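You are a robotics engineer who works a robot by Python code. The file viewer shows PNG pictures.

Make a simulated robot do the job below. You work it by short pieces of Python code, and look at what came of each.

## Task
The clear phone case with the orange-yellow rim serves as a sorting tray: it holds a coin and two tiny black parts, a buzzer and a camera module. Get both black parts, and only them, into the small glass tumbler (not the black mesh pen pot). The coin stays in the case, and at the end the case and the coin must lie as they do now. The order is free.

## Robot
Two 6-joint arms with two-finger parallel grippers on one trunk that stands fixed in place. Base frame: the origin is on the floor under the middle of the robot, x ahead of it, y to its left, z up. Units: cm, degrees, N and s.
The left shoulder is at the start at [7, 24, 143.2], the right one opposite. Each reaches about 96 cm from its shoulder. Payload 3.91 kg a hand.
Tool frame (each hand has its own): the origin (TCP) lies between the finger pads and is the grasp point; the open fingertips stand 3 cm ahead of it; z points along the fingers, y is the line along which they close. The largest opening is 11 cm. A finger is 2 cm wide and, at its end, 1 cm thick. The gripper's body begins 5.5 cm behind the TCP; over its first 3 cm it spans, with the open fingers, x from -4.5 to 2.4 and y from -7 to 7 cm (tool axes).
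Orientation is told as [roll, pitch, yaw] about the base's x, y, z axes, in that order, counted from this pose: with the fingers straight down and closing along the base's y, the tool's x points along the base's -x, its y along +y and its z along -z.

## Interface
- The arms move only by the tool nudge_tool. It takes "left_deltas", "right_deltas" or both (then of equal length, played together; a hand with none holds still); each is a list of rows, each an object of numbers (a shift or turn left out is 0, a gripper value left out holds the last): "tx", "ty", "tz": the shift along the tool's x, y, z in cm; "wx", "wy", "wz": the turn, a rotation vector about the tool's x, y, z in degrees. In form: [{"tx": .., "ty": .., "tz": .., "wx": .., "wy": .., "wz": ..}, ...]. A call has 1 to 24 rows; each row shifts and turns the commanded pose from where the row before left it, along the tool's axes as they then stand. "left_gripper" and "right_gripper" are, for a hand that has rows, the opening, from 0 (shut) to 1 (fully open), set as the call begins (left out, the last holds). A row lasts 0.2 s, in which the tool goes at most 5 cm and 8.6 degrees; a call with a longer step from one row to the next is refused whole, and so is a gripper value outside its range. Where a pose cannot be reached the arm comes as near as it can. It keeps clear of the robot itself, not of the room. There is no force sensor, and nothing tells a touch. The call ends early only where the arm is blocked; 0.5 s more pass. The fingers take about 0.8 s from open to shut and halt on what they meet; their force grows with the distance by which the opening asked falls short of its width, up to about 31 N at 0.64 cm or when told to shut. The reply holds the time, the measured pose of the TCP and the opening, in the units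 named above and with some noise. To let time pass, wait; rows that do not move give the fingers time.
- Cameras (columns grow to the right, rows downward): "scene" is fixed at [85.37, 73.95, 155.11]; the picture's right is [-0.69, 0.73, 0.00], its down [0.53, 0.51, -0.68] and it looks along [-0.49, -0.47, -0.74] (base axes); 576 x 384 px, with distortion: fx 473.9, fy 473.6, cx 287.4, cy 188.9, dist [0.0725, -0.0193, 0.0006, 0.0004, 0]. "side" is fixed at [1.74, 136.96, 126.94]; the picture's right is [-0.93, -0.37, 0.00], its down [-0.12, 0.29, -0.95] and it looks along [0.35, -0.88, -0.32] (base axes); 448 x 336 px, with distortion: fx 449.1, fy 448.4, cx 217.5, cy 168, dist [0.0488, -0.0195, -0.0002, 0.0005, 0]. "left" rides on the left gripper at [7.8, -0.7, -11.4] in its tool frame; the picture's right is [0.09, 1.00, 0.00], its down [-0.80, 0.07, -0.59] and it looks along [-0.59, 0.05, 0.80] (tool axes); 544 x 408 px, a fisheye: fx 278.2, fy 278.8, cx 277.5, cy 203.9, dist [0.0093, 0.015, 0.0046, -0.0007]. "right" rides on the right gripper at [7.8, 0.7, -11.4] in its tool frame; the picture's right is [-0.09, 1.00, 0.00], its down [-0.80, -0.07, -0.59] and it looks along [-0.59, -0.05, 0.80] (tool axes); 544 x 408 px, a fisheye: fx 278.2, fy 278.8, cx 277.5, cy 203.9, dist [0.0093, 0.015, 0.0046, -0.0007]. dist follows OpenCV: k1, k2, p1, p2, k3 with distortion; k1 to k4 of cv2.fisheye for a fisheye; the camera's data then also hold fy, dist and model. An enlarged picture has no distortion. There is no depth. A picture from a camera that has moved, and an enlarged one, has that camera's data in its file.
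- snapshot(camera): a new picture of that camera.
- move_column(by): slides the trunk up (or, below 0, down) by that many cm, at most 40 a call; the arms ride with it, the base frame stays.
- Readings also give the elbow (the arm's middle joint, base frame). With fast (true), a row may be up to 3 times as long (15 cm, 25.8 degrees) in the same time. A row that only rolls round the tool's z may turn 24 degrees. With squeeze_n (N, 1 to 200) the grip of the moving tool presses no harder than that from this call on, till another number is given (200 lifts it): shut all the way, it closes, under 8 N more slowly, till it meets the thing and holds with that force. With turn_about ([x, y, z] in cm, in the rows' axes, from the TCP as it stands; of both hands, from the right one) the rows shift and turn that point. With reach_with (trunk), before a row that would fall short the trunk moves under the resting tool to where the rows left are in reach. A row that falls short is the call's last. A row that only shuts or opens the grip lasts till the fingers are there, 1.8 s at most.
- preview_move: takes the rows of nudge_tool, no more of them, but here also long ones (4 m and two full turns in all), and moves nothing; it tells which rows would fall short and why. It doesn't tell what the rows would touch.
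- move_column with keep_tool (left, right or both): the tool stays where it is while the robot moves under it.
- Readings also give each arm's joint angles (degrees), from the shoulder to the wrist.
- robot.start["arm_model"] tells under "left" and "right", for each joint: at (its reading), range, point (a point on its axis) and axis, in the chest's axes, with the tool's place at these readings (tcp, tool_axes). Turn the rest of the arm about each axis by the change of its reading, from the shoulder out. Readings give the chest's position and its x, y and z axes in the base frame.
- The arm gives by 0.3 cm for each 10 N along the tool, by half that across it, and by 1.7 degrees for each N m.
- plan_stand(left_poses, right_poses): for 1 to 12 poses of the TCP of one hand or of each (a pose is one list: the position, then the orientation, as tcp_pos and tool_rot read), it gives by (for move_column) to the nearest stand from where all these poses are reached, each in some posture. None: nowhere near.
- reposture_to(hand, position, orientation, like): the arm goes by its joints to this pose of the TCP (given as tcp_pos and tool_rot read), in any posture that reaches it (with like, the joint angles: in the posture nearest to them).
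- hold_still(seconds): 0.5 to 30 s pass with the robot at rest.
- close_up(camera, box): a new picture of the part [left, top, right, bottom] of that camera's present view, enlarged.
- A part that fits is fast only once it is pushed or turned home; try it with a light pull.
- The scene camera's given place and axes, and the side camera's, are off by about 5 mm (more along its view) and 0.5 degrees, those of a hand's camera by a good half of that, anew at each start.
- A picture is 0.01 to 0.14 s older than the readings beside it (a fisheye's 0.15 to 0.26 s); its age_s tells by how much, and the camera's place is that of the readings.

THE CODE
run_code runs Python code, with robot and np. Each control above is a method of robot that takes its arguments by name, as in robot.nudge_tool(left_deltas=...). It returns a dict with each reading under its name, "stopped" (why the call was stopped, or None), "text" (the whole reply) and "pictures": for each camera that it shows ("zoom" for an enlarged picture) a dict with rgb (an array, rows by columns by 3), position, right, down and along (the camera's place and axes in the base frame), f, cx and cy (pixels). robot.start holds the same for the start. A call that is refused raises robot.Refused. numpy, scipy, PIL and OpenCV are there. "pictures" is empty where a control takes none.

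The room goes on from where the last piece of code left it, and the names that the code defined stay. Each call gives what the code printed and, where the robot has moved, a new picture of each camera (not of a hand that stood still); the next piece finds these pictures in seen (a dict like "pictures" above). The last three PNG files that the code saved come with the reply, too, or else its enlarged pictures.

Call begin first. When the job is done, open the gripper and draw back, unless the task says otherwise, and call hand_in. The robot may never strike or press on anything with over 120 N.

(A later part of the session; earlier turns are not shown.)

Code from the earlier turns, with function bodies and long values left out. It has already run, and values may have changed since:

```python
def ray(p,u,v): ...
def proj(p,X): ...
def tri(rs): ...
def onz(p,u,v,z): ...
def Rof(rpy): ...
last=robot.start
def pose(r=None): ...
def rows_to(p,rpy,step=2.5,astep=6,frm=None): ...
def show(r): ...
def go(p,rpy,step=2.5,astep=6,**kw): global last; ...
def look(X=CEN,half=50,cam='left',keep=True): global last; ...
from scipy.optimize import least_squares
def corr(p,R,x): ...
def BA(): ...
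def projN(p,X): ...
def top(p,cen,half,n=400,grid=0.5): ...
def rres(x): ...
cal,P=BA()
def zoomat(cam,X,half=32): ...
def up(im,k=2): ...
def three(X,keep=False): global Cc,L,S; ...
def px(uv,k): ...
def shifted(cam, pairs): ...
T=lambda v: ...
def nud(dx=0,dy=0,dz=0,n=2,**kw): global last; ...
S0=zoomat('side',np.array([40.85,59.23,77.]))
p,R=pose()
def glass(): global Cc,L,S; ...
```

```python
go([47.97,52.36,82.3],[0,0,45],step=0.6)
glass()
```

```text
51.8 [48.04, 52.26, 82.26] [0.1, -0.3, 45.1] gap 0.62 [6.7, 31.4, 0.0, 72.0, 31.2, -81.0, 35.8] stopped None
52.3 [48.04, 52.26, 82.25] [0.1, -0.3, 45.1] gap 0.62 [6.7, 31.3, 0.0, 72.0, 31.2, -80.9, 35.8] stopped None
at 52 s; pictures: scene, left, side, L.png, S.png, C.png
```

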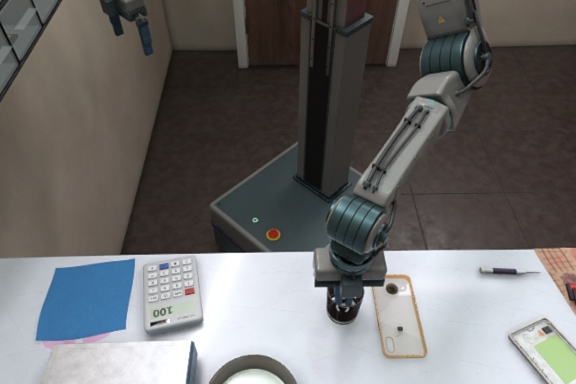

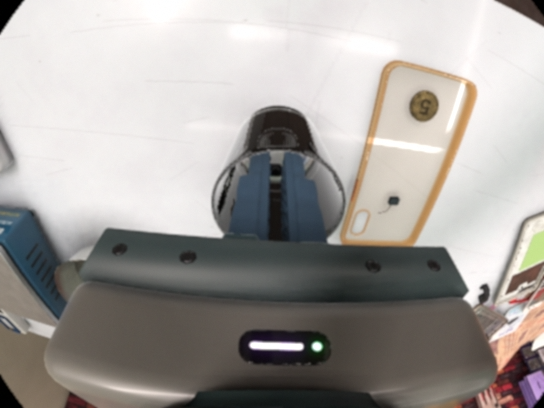

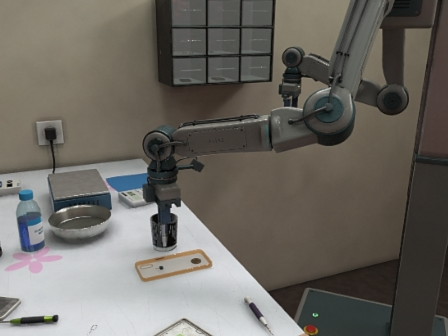

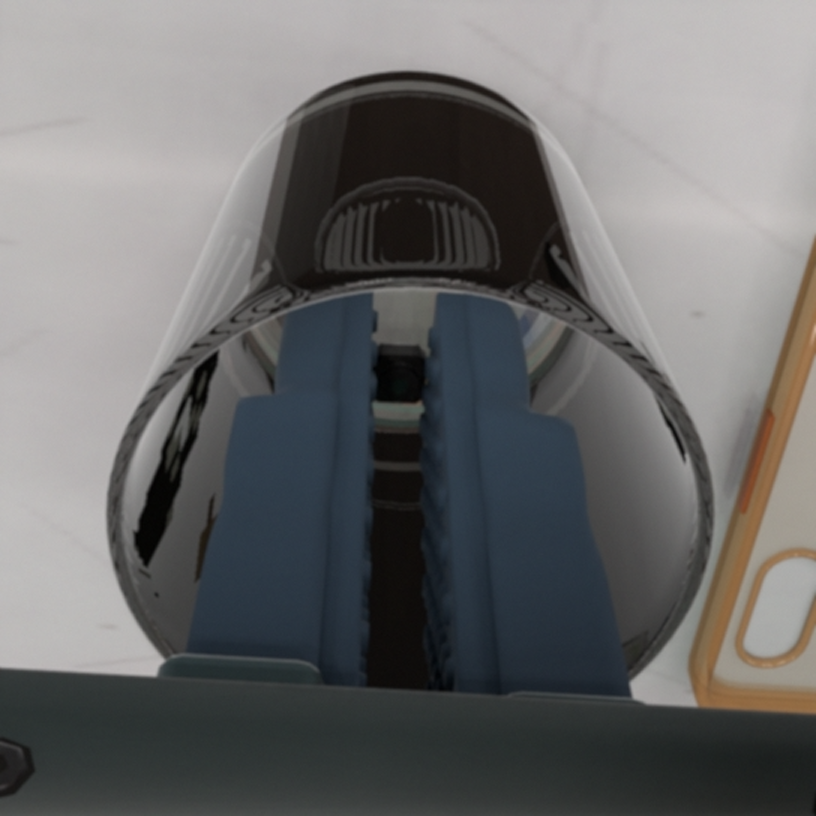

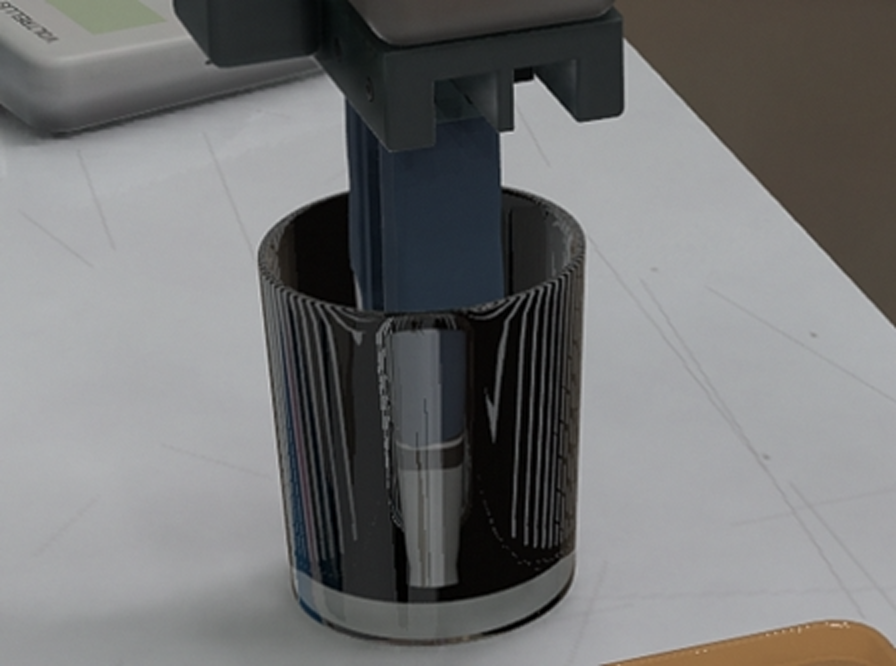

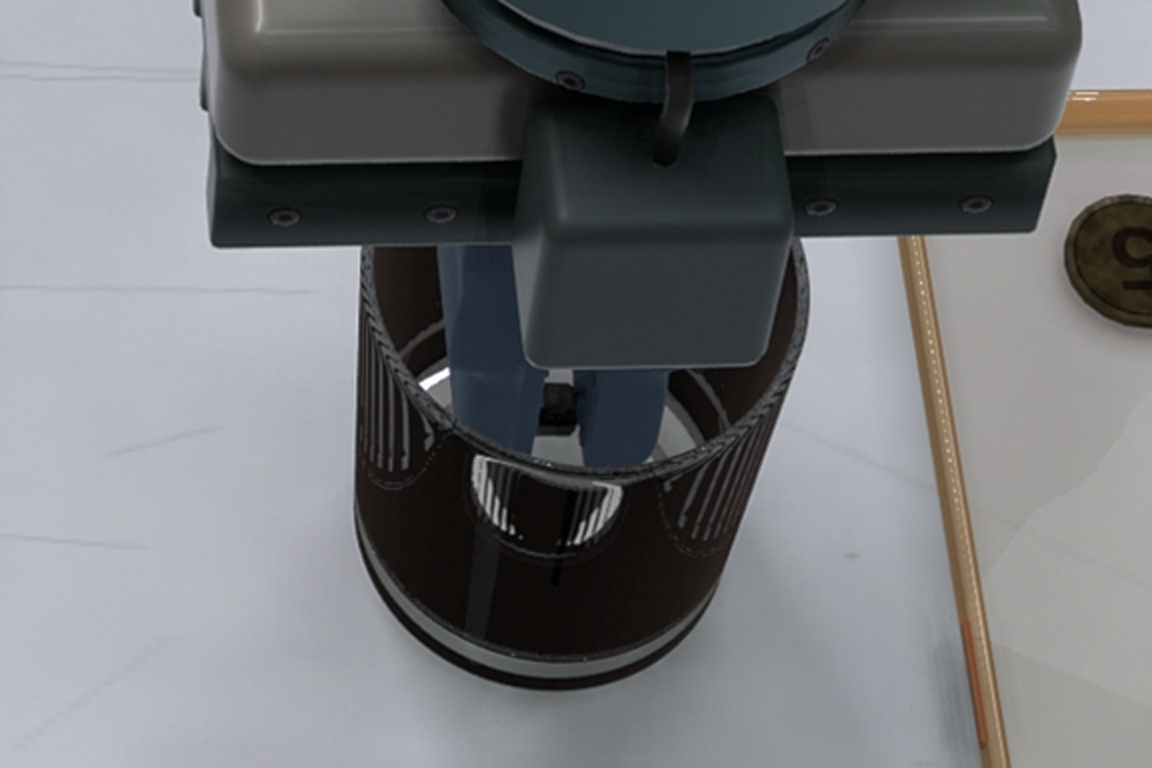

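```python
go([47.62,52.03,80.3],[0,0,45],step=0.4)
nud(n=5,left_gripper=0.115)
glass()
up(np.hstack([S['rgb'],Cc['rgb'][:S['rgb'].shape[0]]]),1.3).save('rel.png')
nud(dz=-3,n=6)
go([47.9,52.3,90],[0,0,45],step=1.2)
go([51,55.4,90],[0,0,45],step=1.5)
L=look(X=np.array([47.97,52.35,79.]),half=60,keep=False);up(L['z']['rgb'],1.5).save('L2.png')
```

```text
54.0 [47.51, 52.04, 80.38] [-0.4, -0.3, 45.1] gap 0.62 [6.4, 30.3, 0.0, 69.6, 30.9, -78.2, 34.7] stopped None
55.7 [47.56, 52.09, 80.36] [-0.4, 0.0, 45.2] gap 1.25 [6.6, 30.3, 0.0, 69.2, 31.1, -78.4, 34.5] stopped None
56.2 [47.46, 52.14, 80.38] [-0.3, 0.0, 45.2] gap 1.25 [6.6, 30.4, 0.0, 69.2, 31.1, -78.4, 34.5] stopped None
57.9 [47.58, 52.12, 83.41] [-0.3, 0.0, 45.2] gap 1.25 [5.5, 32.5, 0.0, 74.4, 32.9, -82.0, 36.7] stopped None
59.6 [47.82, 52.31, 89.97] [-0.1, 0.1, 44.8] gap 1.25 [5.0, 37.0, 0.0, 83.8, 36.8, -90.0, 41.0] stopped None
60.7 [51.05, 55.35, 89.96] [-0.1, 0.1, 44.8] gap 1.25 [11.5, 36.6, 0.0, 74.8, 35.8, -89.1, 35.7] stopped None
at 61 s; pictures: scene, left, side, C.png, rel.png, L2.png
```

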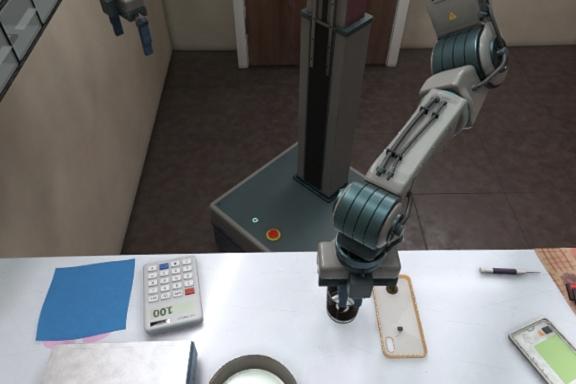

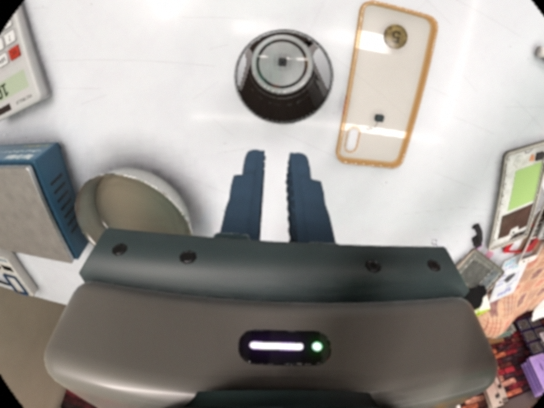

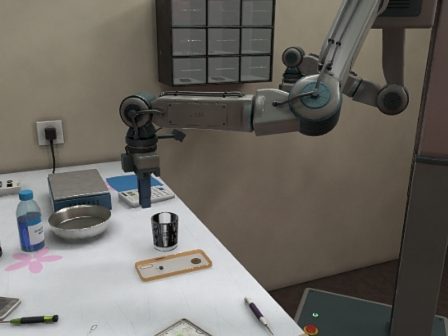

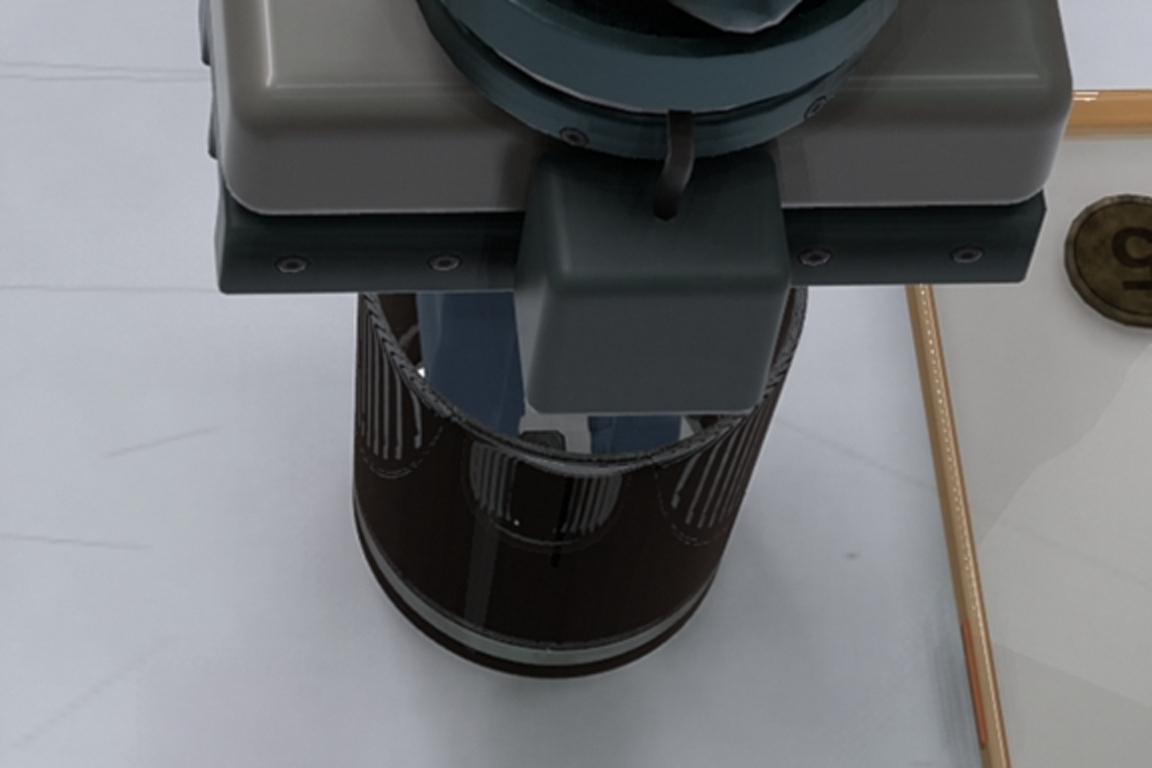

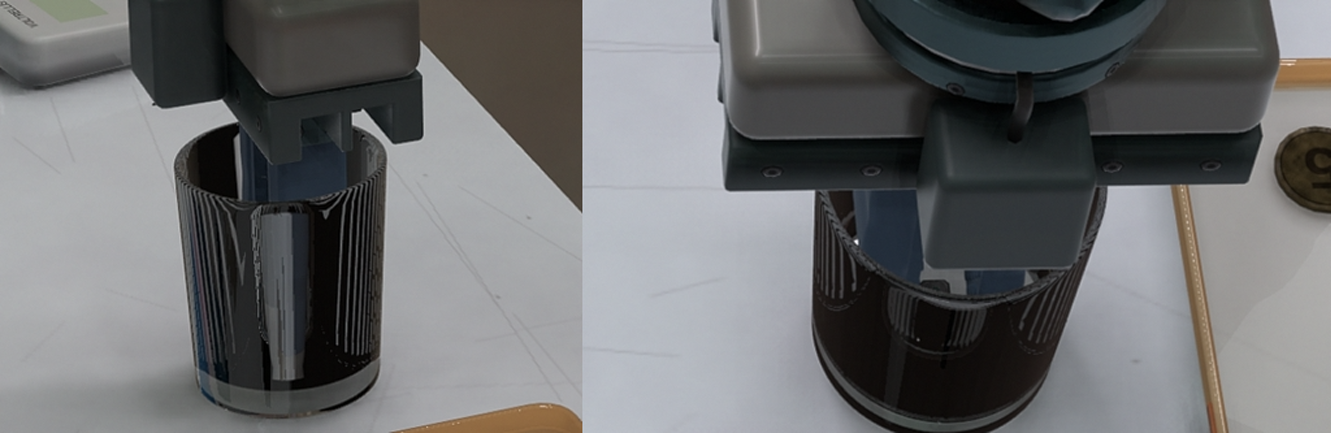

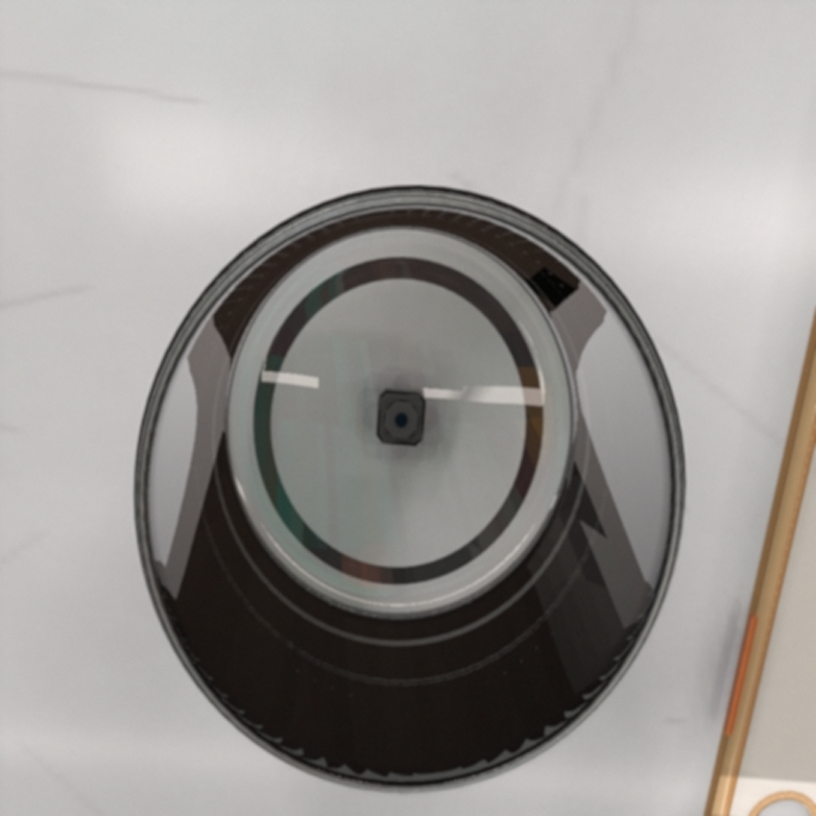

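```python
La=L
go([55,55.4,90],[0,0,45],step=1.5)
Lb=look(X=np.array([47.97,52.35,79.]),half=60,keep=False);up(Lb['z']['rgb'],1.5).save('Lb.png')
go([50,57.5,90],[0,0,45],step=1.5)
Lc_=look(X=np.array([47.97,52.35,79.]),half=60,keep=False);up(Lc_['z']['rgb'],1.5).save('Lc.png')
S=zoomat('side',np.array([47.97,52.35,81.]));up(S['rgb']).save('S.png')
```

```text
62.3 [55.04, 55.44, 89.9] [0.0, -0.1, 45.2] gap 1.25 [18.6, 33.4, 0.0, 67.0, 31.5, -88.9, 32.7] stopped None
64.1 [49.77, 57.49, 90.16] [0.0, 0.2, 45.2] gap 1.25 [10.1, 39.3, 0.0, 74.1, 38.7, -87.8, 35.2] stopped None
at 65 s; pictures: scene, left, side, Lb.png, Lc.png, S.png
```

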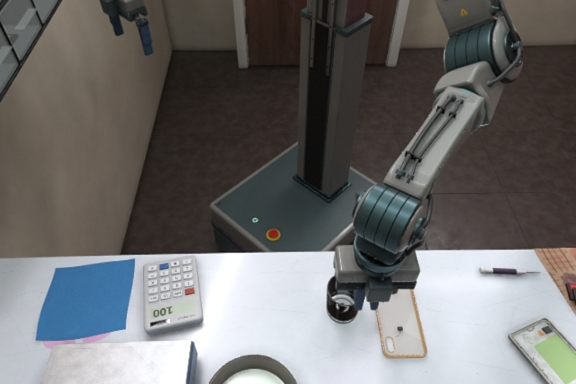

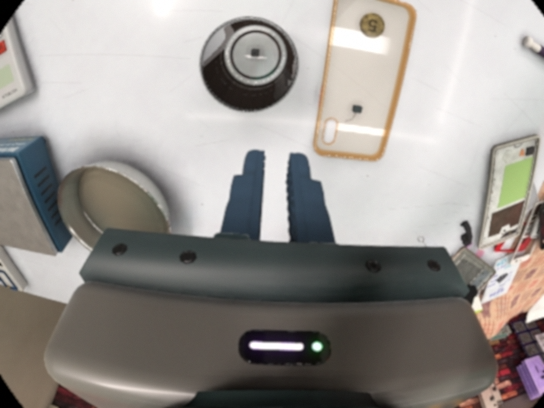

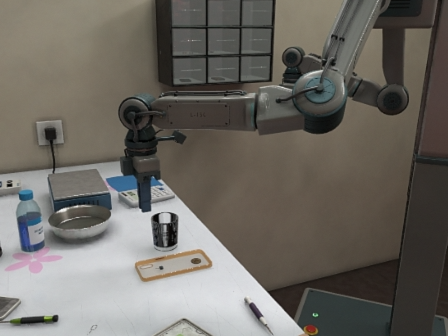

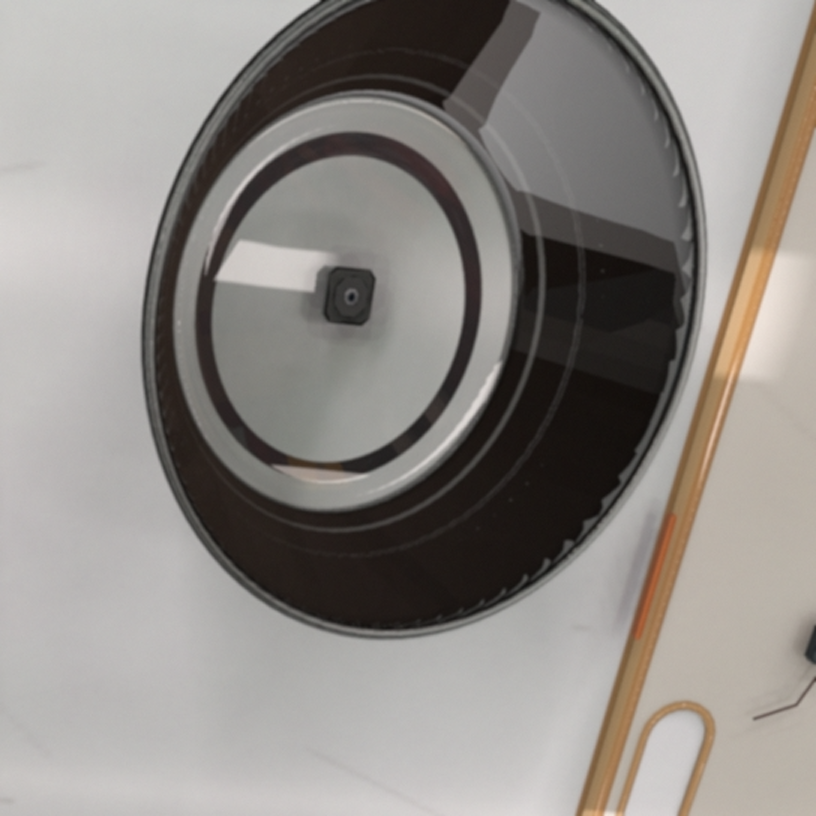

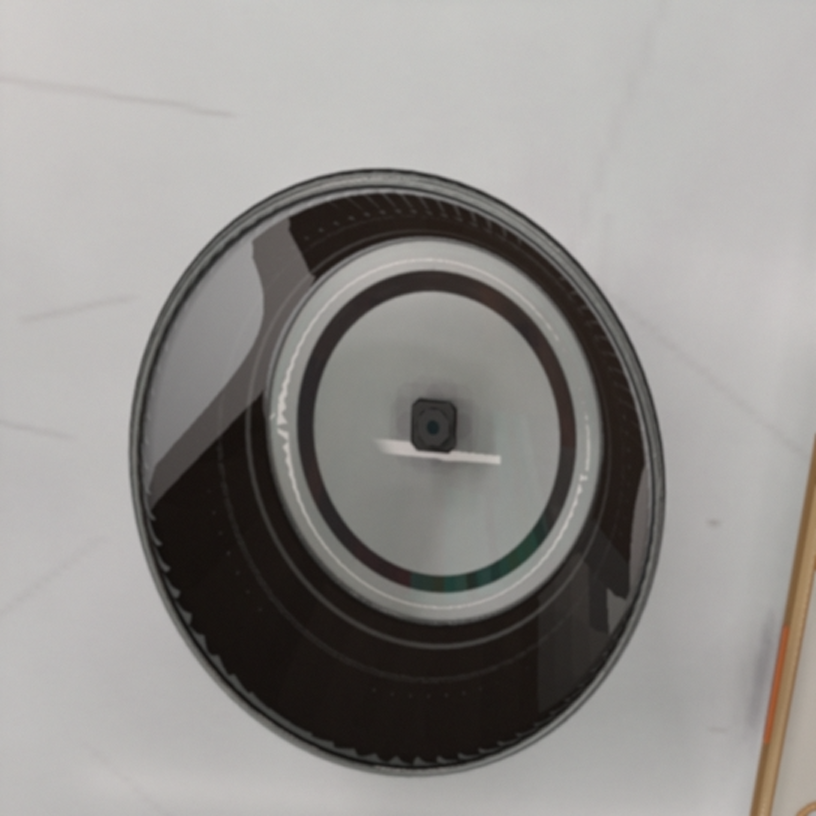

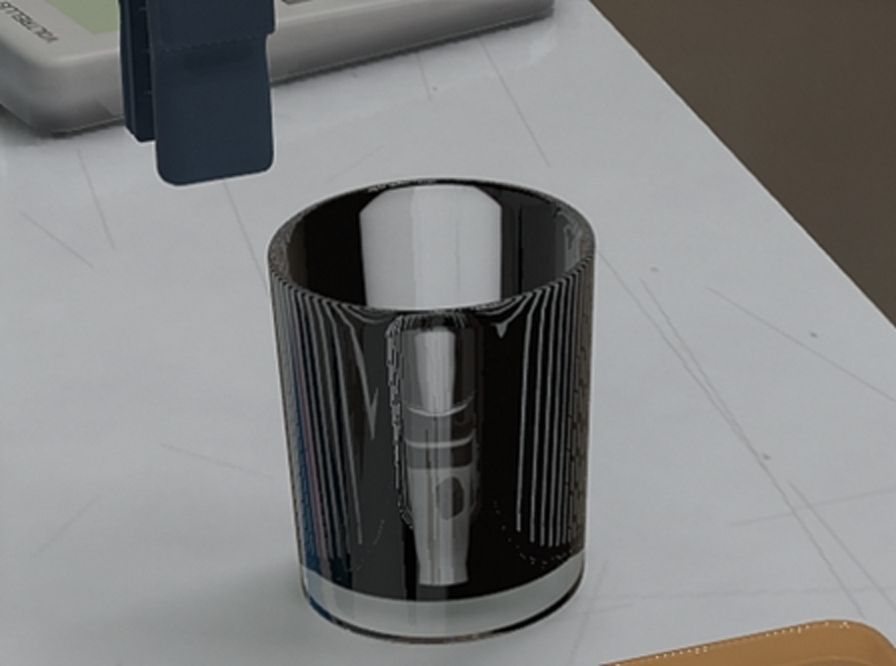

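```python
cams=[corr(t['z'],t['R'],cal) for t in (La,Lb,Lc_)]
print('lens',tri([ray(c_,*px(uv,1.5)) for c_,uv in zip(cams,[(401,420),(351,297),(433,428)])]))
print('speck',tri([ray(c_,*px(uv,1.5)) for c_,uv in zip(cams,[(676,720),(582,627),(718,729)])]))
pp=[[(134,492),(686,485),(415,185),(405,792)],[(141,340),(707,265),(390,639)],[(129,455),(665,495),(380,168),(412,776)]]
def rres(x): return [np.linalg.norm(onz(c_,*px(uv,1.5),x[2])[:2]-x[:2])-x[3] for c_,pts in zip(cams,pp) for uv in pts]
s=least_squares(rres,[48,52,83,3]);print('rim',s.x,s.fun)
# buzzer 0.4 cm towards the fingers' -x edge
BZ=np.array([43.75,62.03,76.4]);ex=np.array([-.707,-.707,0])
tg=BZ+0.4*ex
go([tg[0],tg[1],90],[0,0,45],step=1.5,left_gripper=0.19)
go([tg[0],tg[1],81],[0,0,45],step=1.2)
go([tg[0],tg[1],80],[0,0,45],step=.4)
three(BZ+[0,0,0.5])
```

```text
lens (array([47.694, 52.194, 77.103]), array([0.069, 0.09 , 0.029]))
speck (array([47.11 , 59.24 , 75.537]), array([0.081, 0.1  , 0.027]))
rim [47.89  52.464 83.062  3.245] [-0.013  0.016 -0.043  0.069  0.042 -0.021 -0.098 -0.009  0.026  0.023
  0.006]
66.3 [43.5, 61.77, 90.07] [0.0, -0.1, 44.6] gap 2.06 [-0.9, 48.4, 0.0, 78.3, 49.0, -81.2, 35.9] stopped None
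68.3 [43.61, 61.65, 80.76] [0.4, 0.1, 45.2] gap 2.06 [4.5, 39.2, 0.0, 62.8, 40.7, -73.7, 27.7] stopped None
69.1 [43.46, 61.85, 80.2] [-0.1, 0.1, 45.1] gap 2.06 [4.6, 39.0, 0.0, 61.5, 41.2, -72.6, 26.7] stopped None
69.6 [43.48, 61.85, 80.21] [-0.1, 0.1, 45.1] gap 2.06 [4.7, 39.0, 0.0, 61.5, 41.2, -72.6, 26.7] stopped None
at 70 s; pictures: scene, left, side, L.png, S.png, C.png
```

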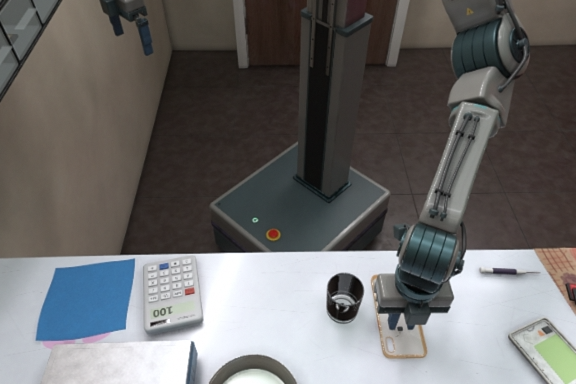

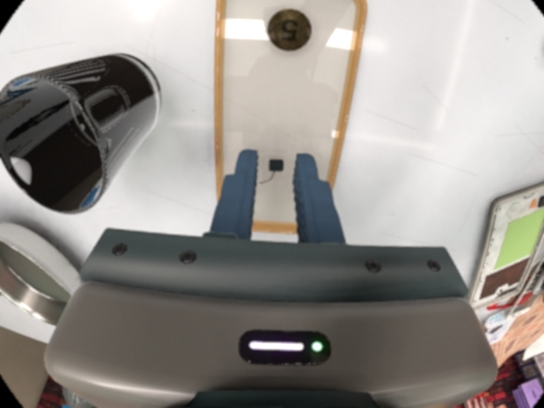

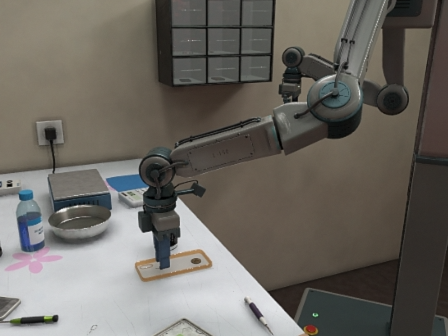

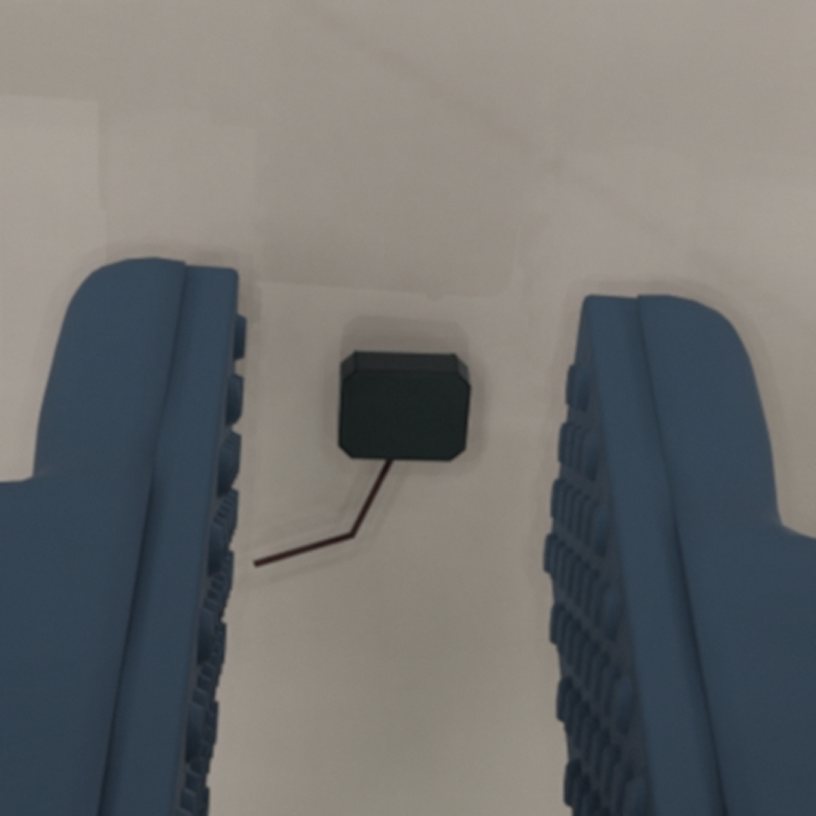

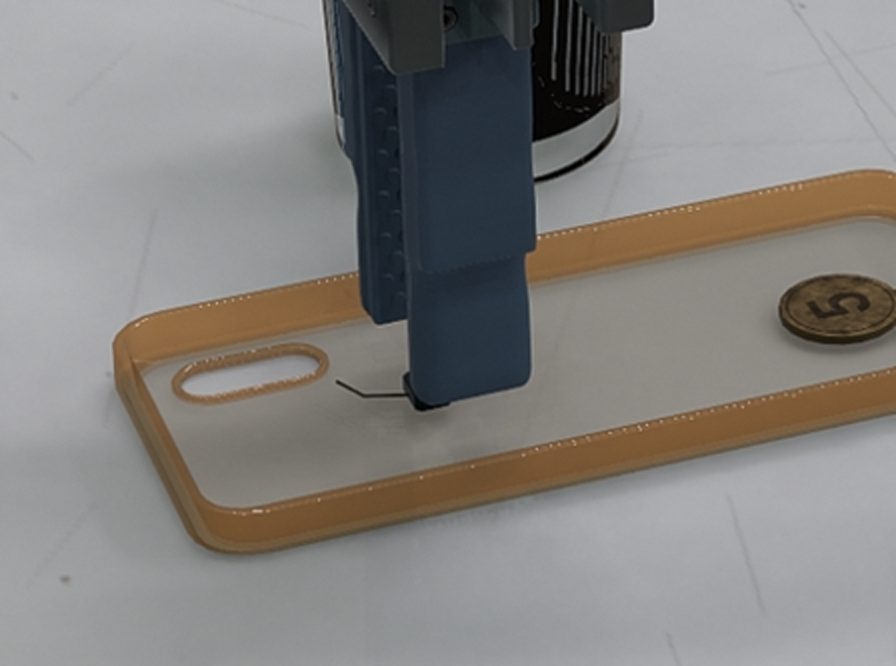

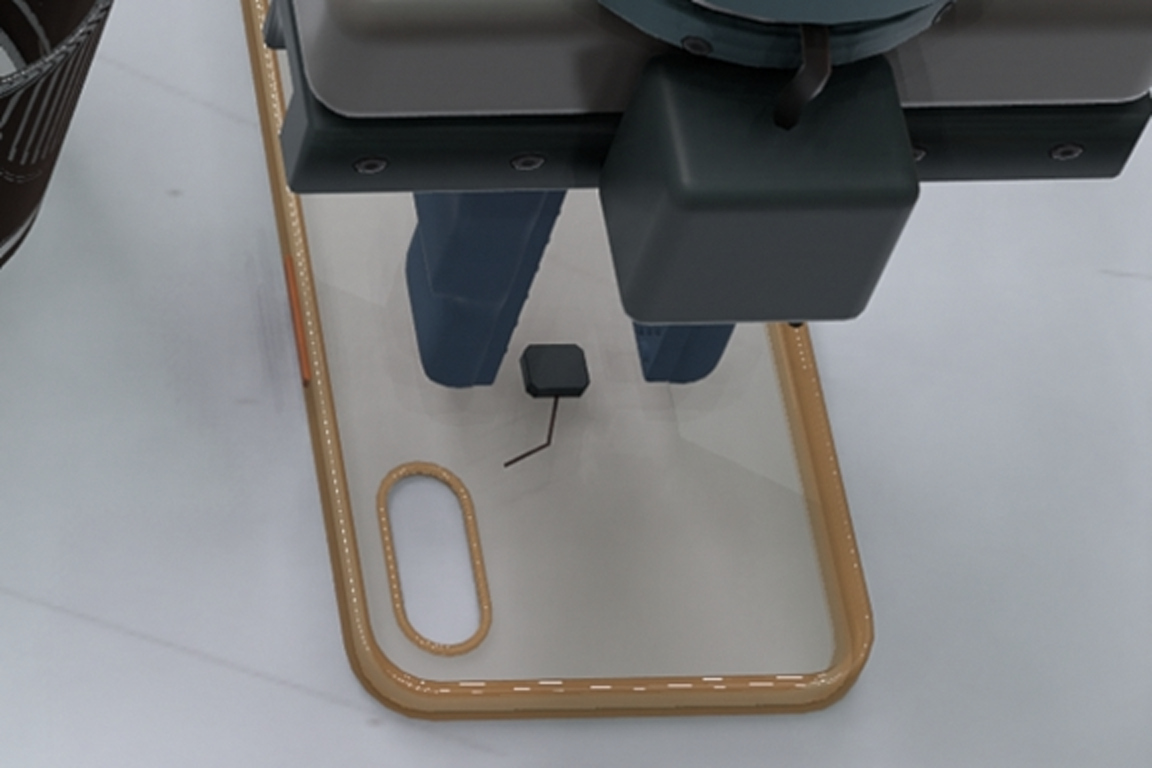

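```python
nud(dz=0.8,n=4)
three(BZ+[0,0,0.5])
```

```text
70.7 [43.4, 61.84, 79.44] [-0.1, 0.2, 45.2] gap 2.06 [5.1, 38.4, 0.0, 60.0, 40.8, -71.7, 26.0] stopped None
71.2 [43.4, 61.83, 79.43] [-0.2, 0.2, 45.0] gap 2.06 [5.1, 38.4, 0.0, 60.0, 40.8, -71.7, 26.0] stopped None
at 71 s; pictures: scene, left, side, L.png, S.png, C.png
```

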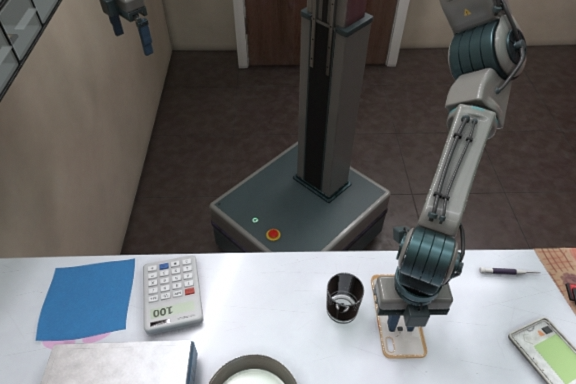

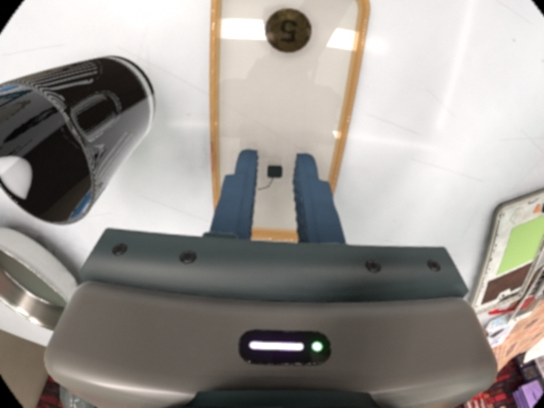

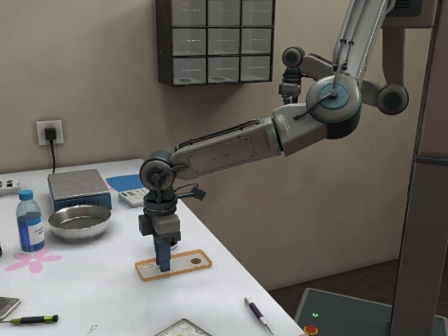

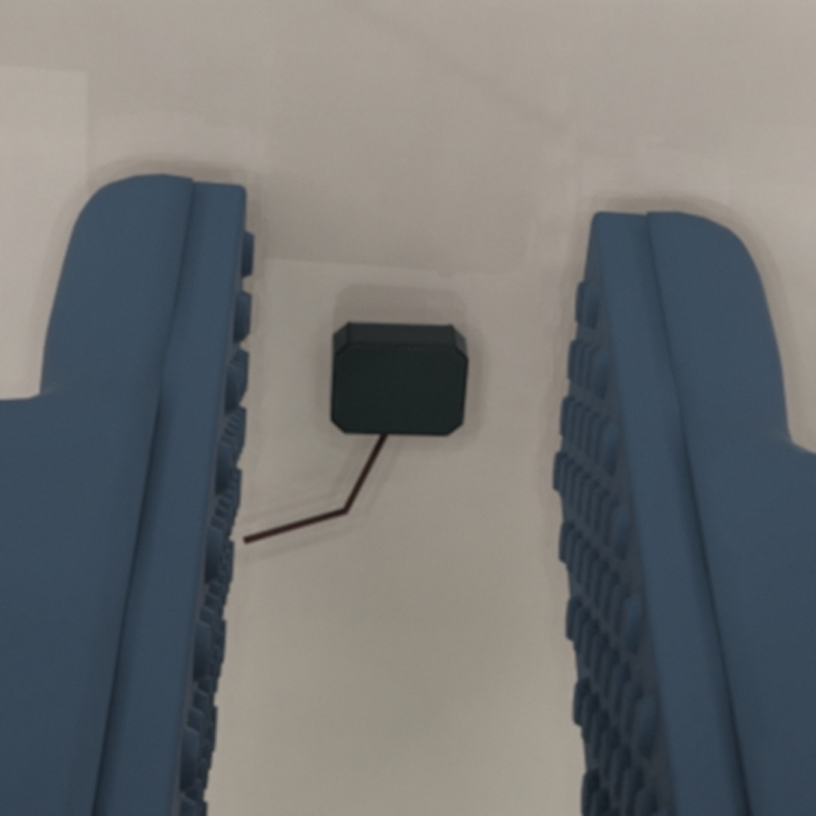

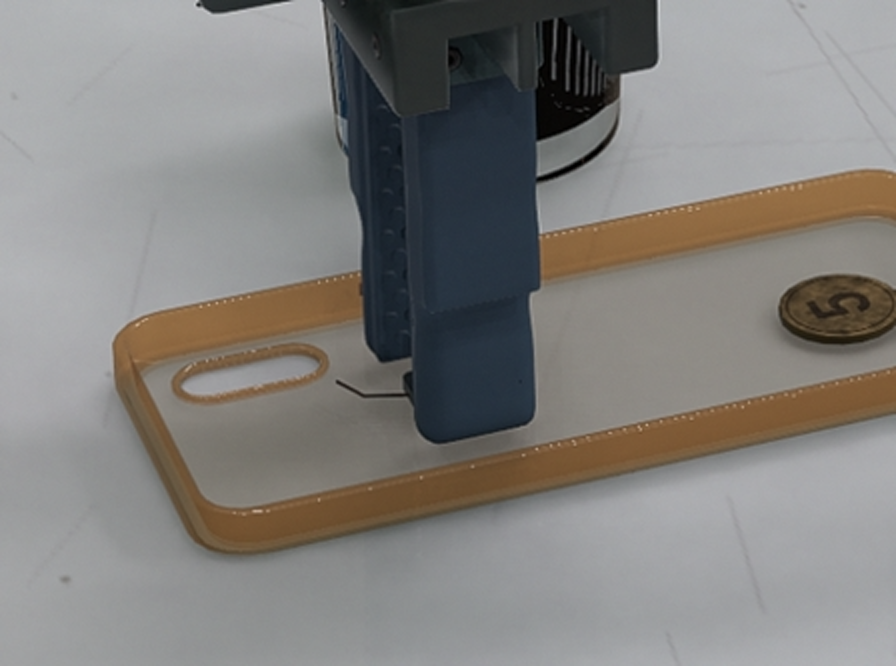

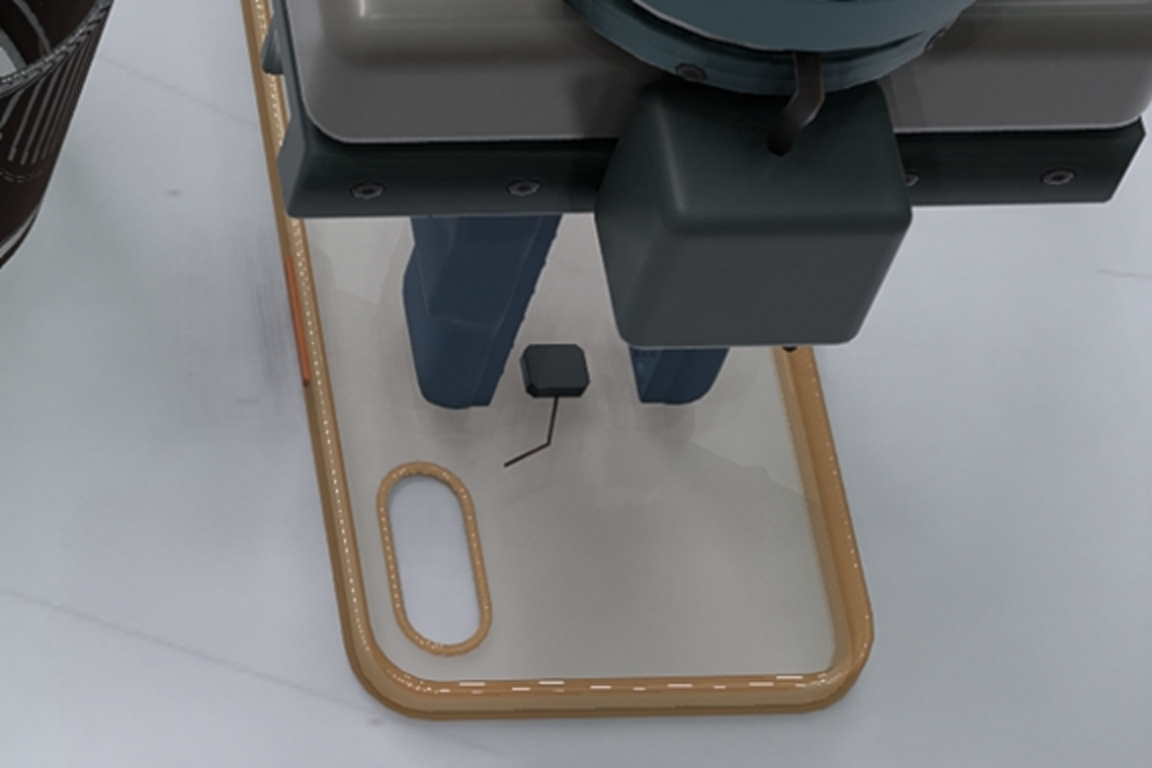

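```python
nud(dx=-0.08,dy=-0.05,dz=0.17,n=2)
S0=zoomat('side',BZ+[0,0,0.5])
nud(n=1,left_gripper=0.0,squeeze_n=6)
nud(n=3)
three(BZ+[0,0,0.5])
up(np.hstack([S0['rgb'][130:260,150:290],S['rgb'][130:260,150:290]]),4).save('S.png')
```

```text
71.8 [43.49, 61.86, 79.25] [-0.2, 0.1, 45.0] gap 2.06 [5.4, 38.3, 0.0, 59.3, 40.7, -71.5, 25.6] stopped None
73.1 [43.44, 61.82, 79.23] [-0.1, 0.0, 45.1] gap 0.86 [5.2, 38.3, 0.0, 59.5, 40.6, -71.3, 25.8] stopped None
73.8 [43.44, 61.83, 79.24] [-0.1, 0.0, 45.1] gap 0.86 [5.3, 38.3, 0.0, 59.5, 40.6, -71.3, 25.8] stopped None
74.3 [43.44, 61.83, 79.24] [-0.1, 0.0, 45.1] gap 0.86 [5.2, 38.3, 0.0, 59.5, 40.6, -71.3, 25.8] stopped None
at 74 s; pictures: scene, left, side, L.png, C.png, S.png
```

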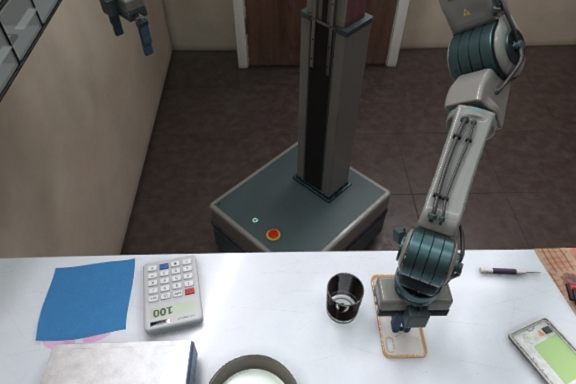

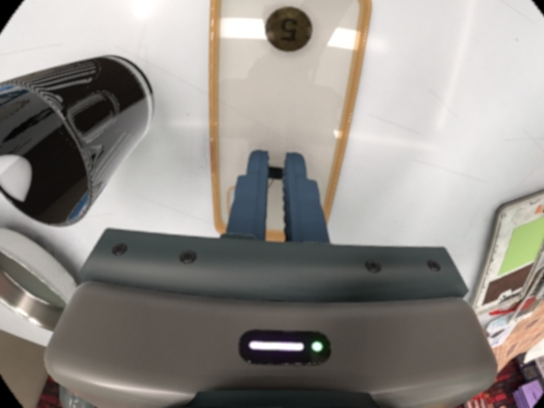

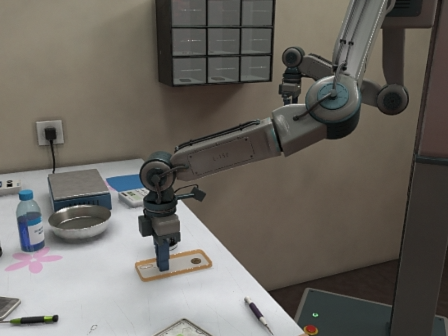

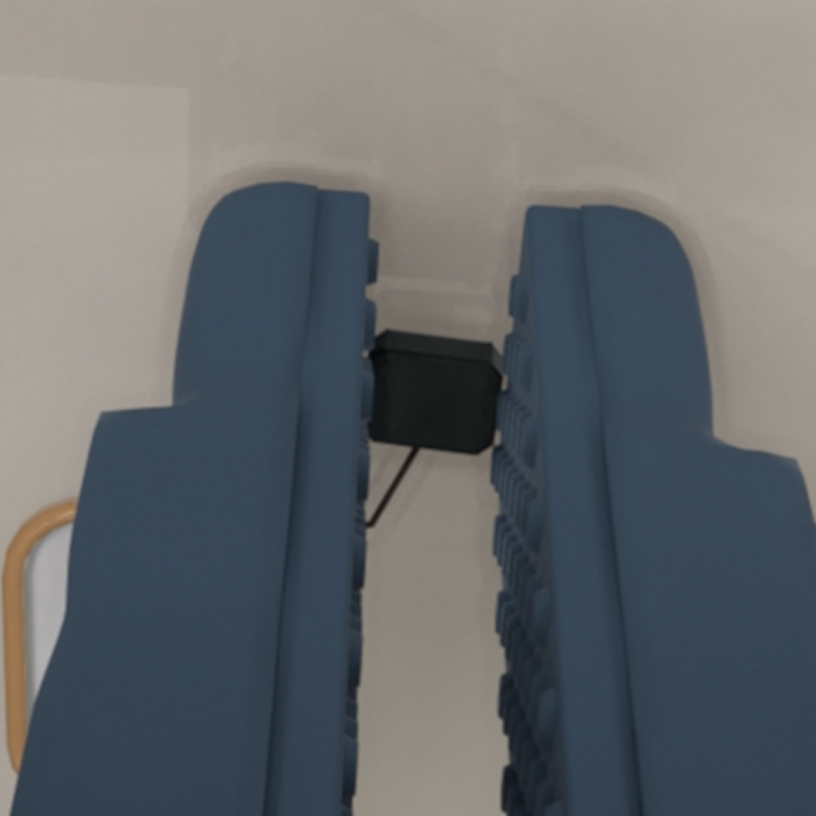

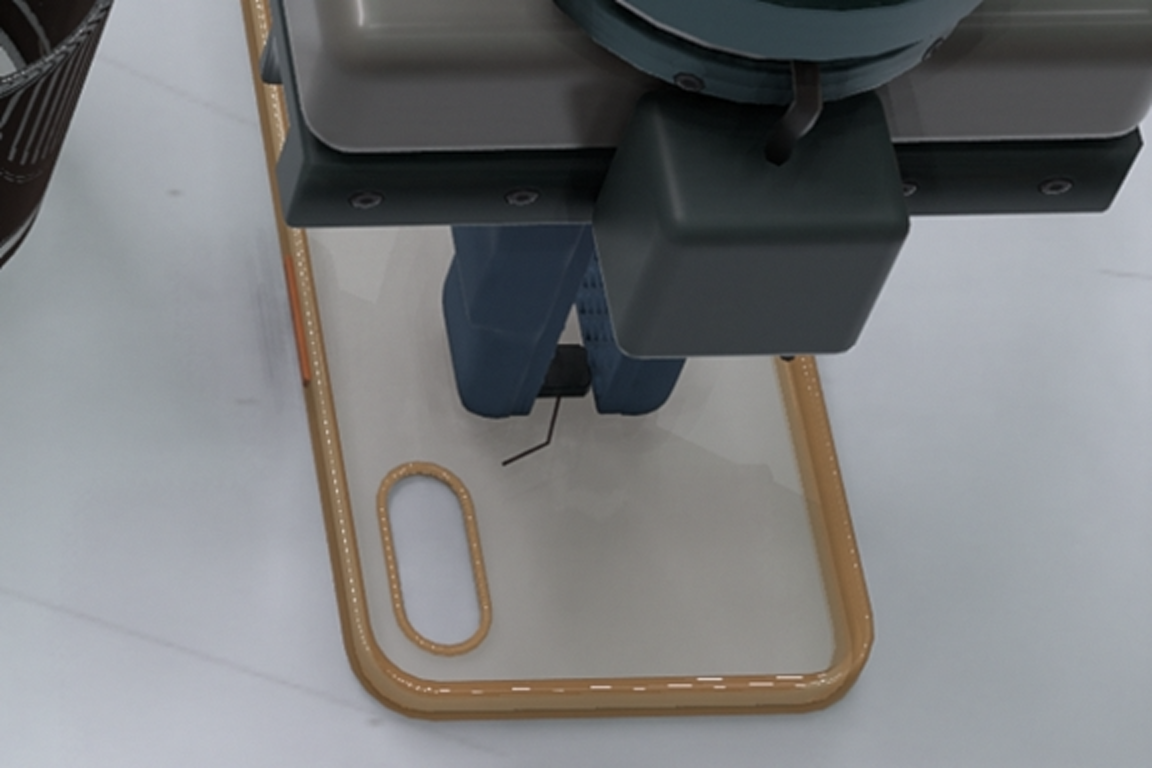

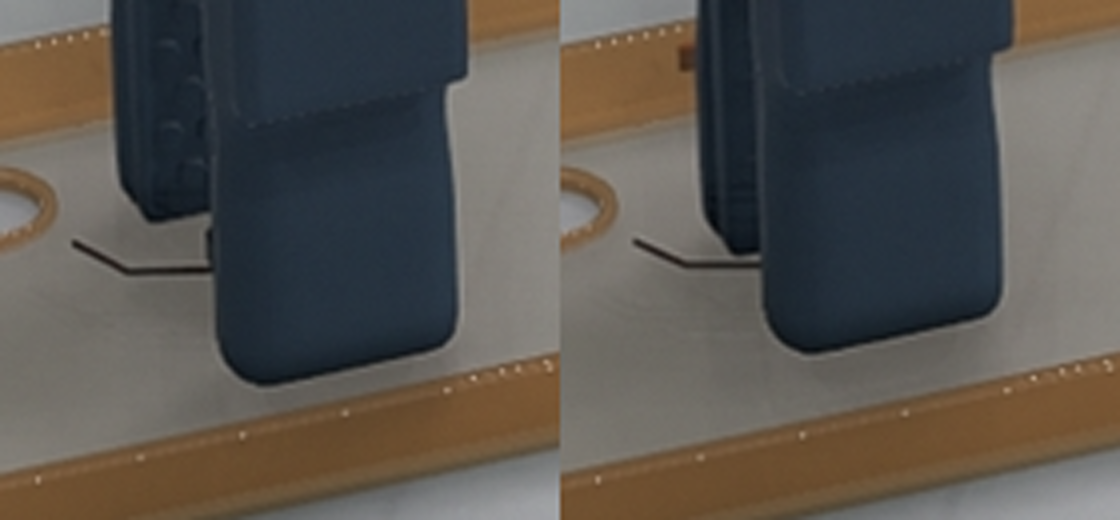

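```python
nud(dz=-0.6,n=3)
nud(dz=-2.4,n=4)
p,R=pose()
three(p+[0,0,-3])
```

```text
75.3 [43.49, 61.8, 79.86] [-0.1, 0.0, 45.1] gap 0.86 [4.9, 38.7, 0.0, 60.7, 40.9, -72.0, 26.3] stopped None
76.9 [43.56, 61.69, 82.22] [-0.1, 0.1, 45.1] gap 0.71 [3.2, 40.8, 0.0, 65.6, 42.6, -74.7, 28.9] stopped None
77.4 [43.58, 61.71, 82.25] [-0.2, 0.2, 45.1] gap 0.0 [3.3, 40.8, 0.0, 65.5, 42.6, -74.9, 28.8] stopped None
at 77 s; pictures: scene, left, side, L.png, S.png, C.png
```

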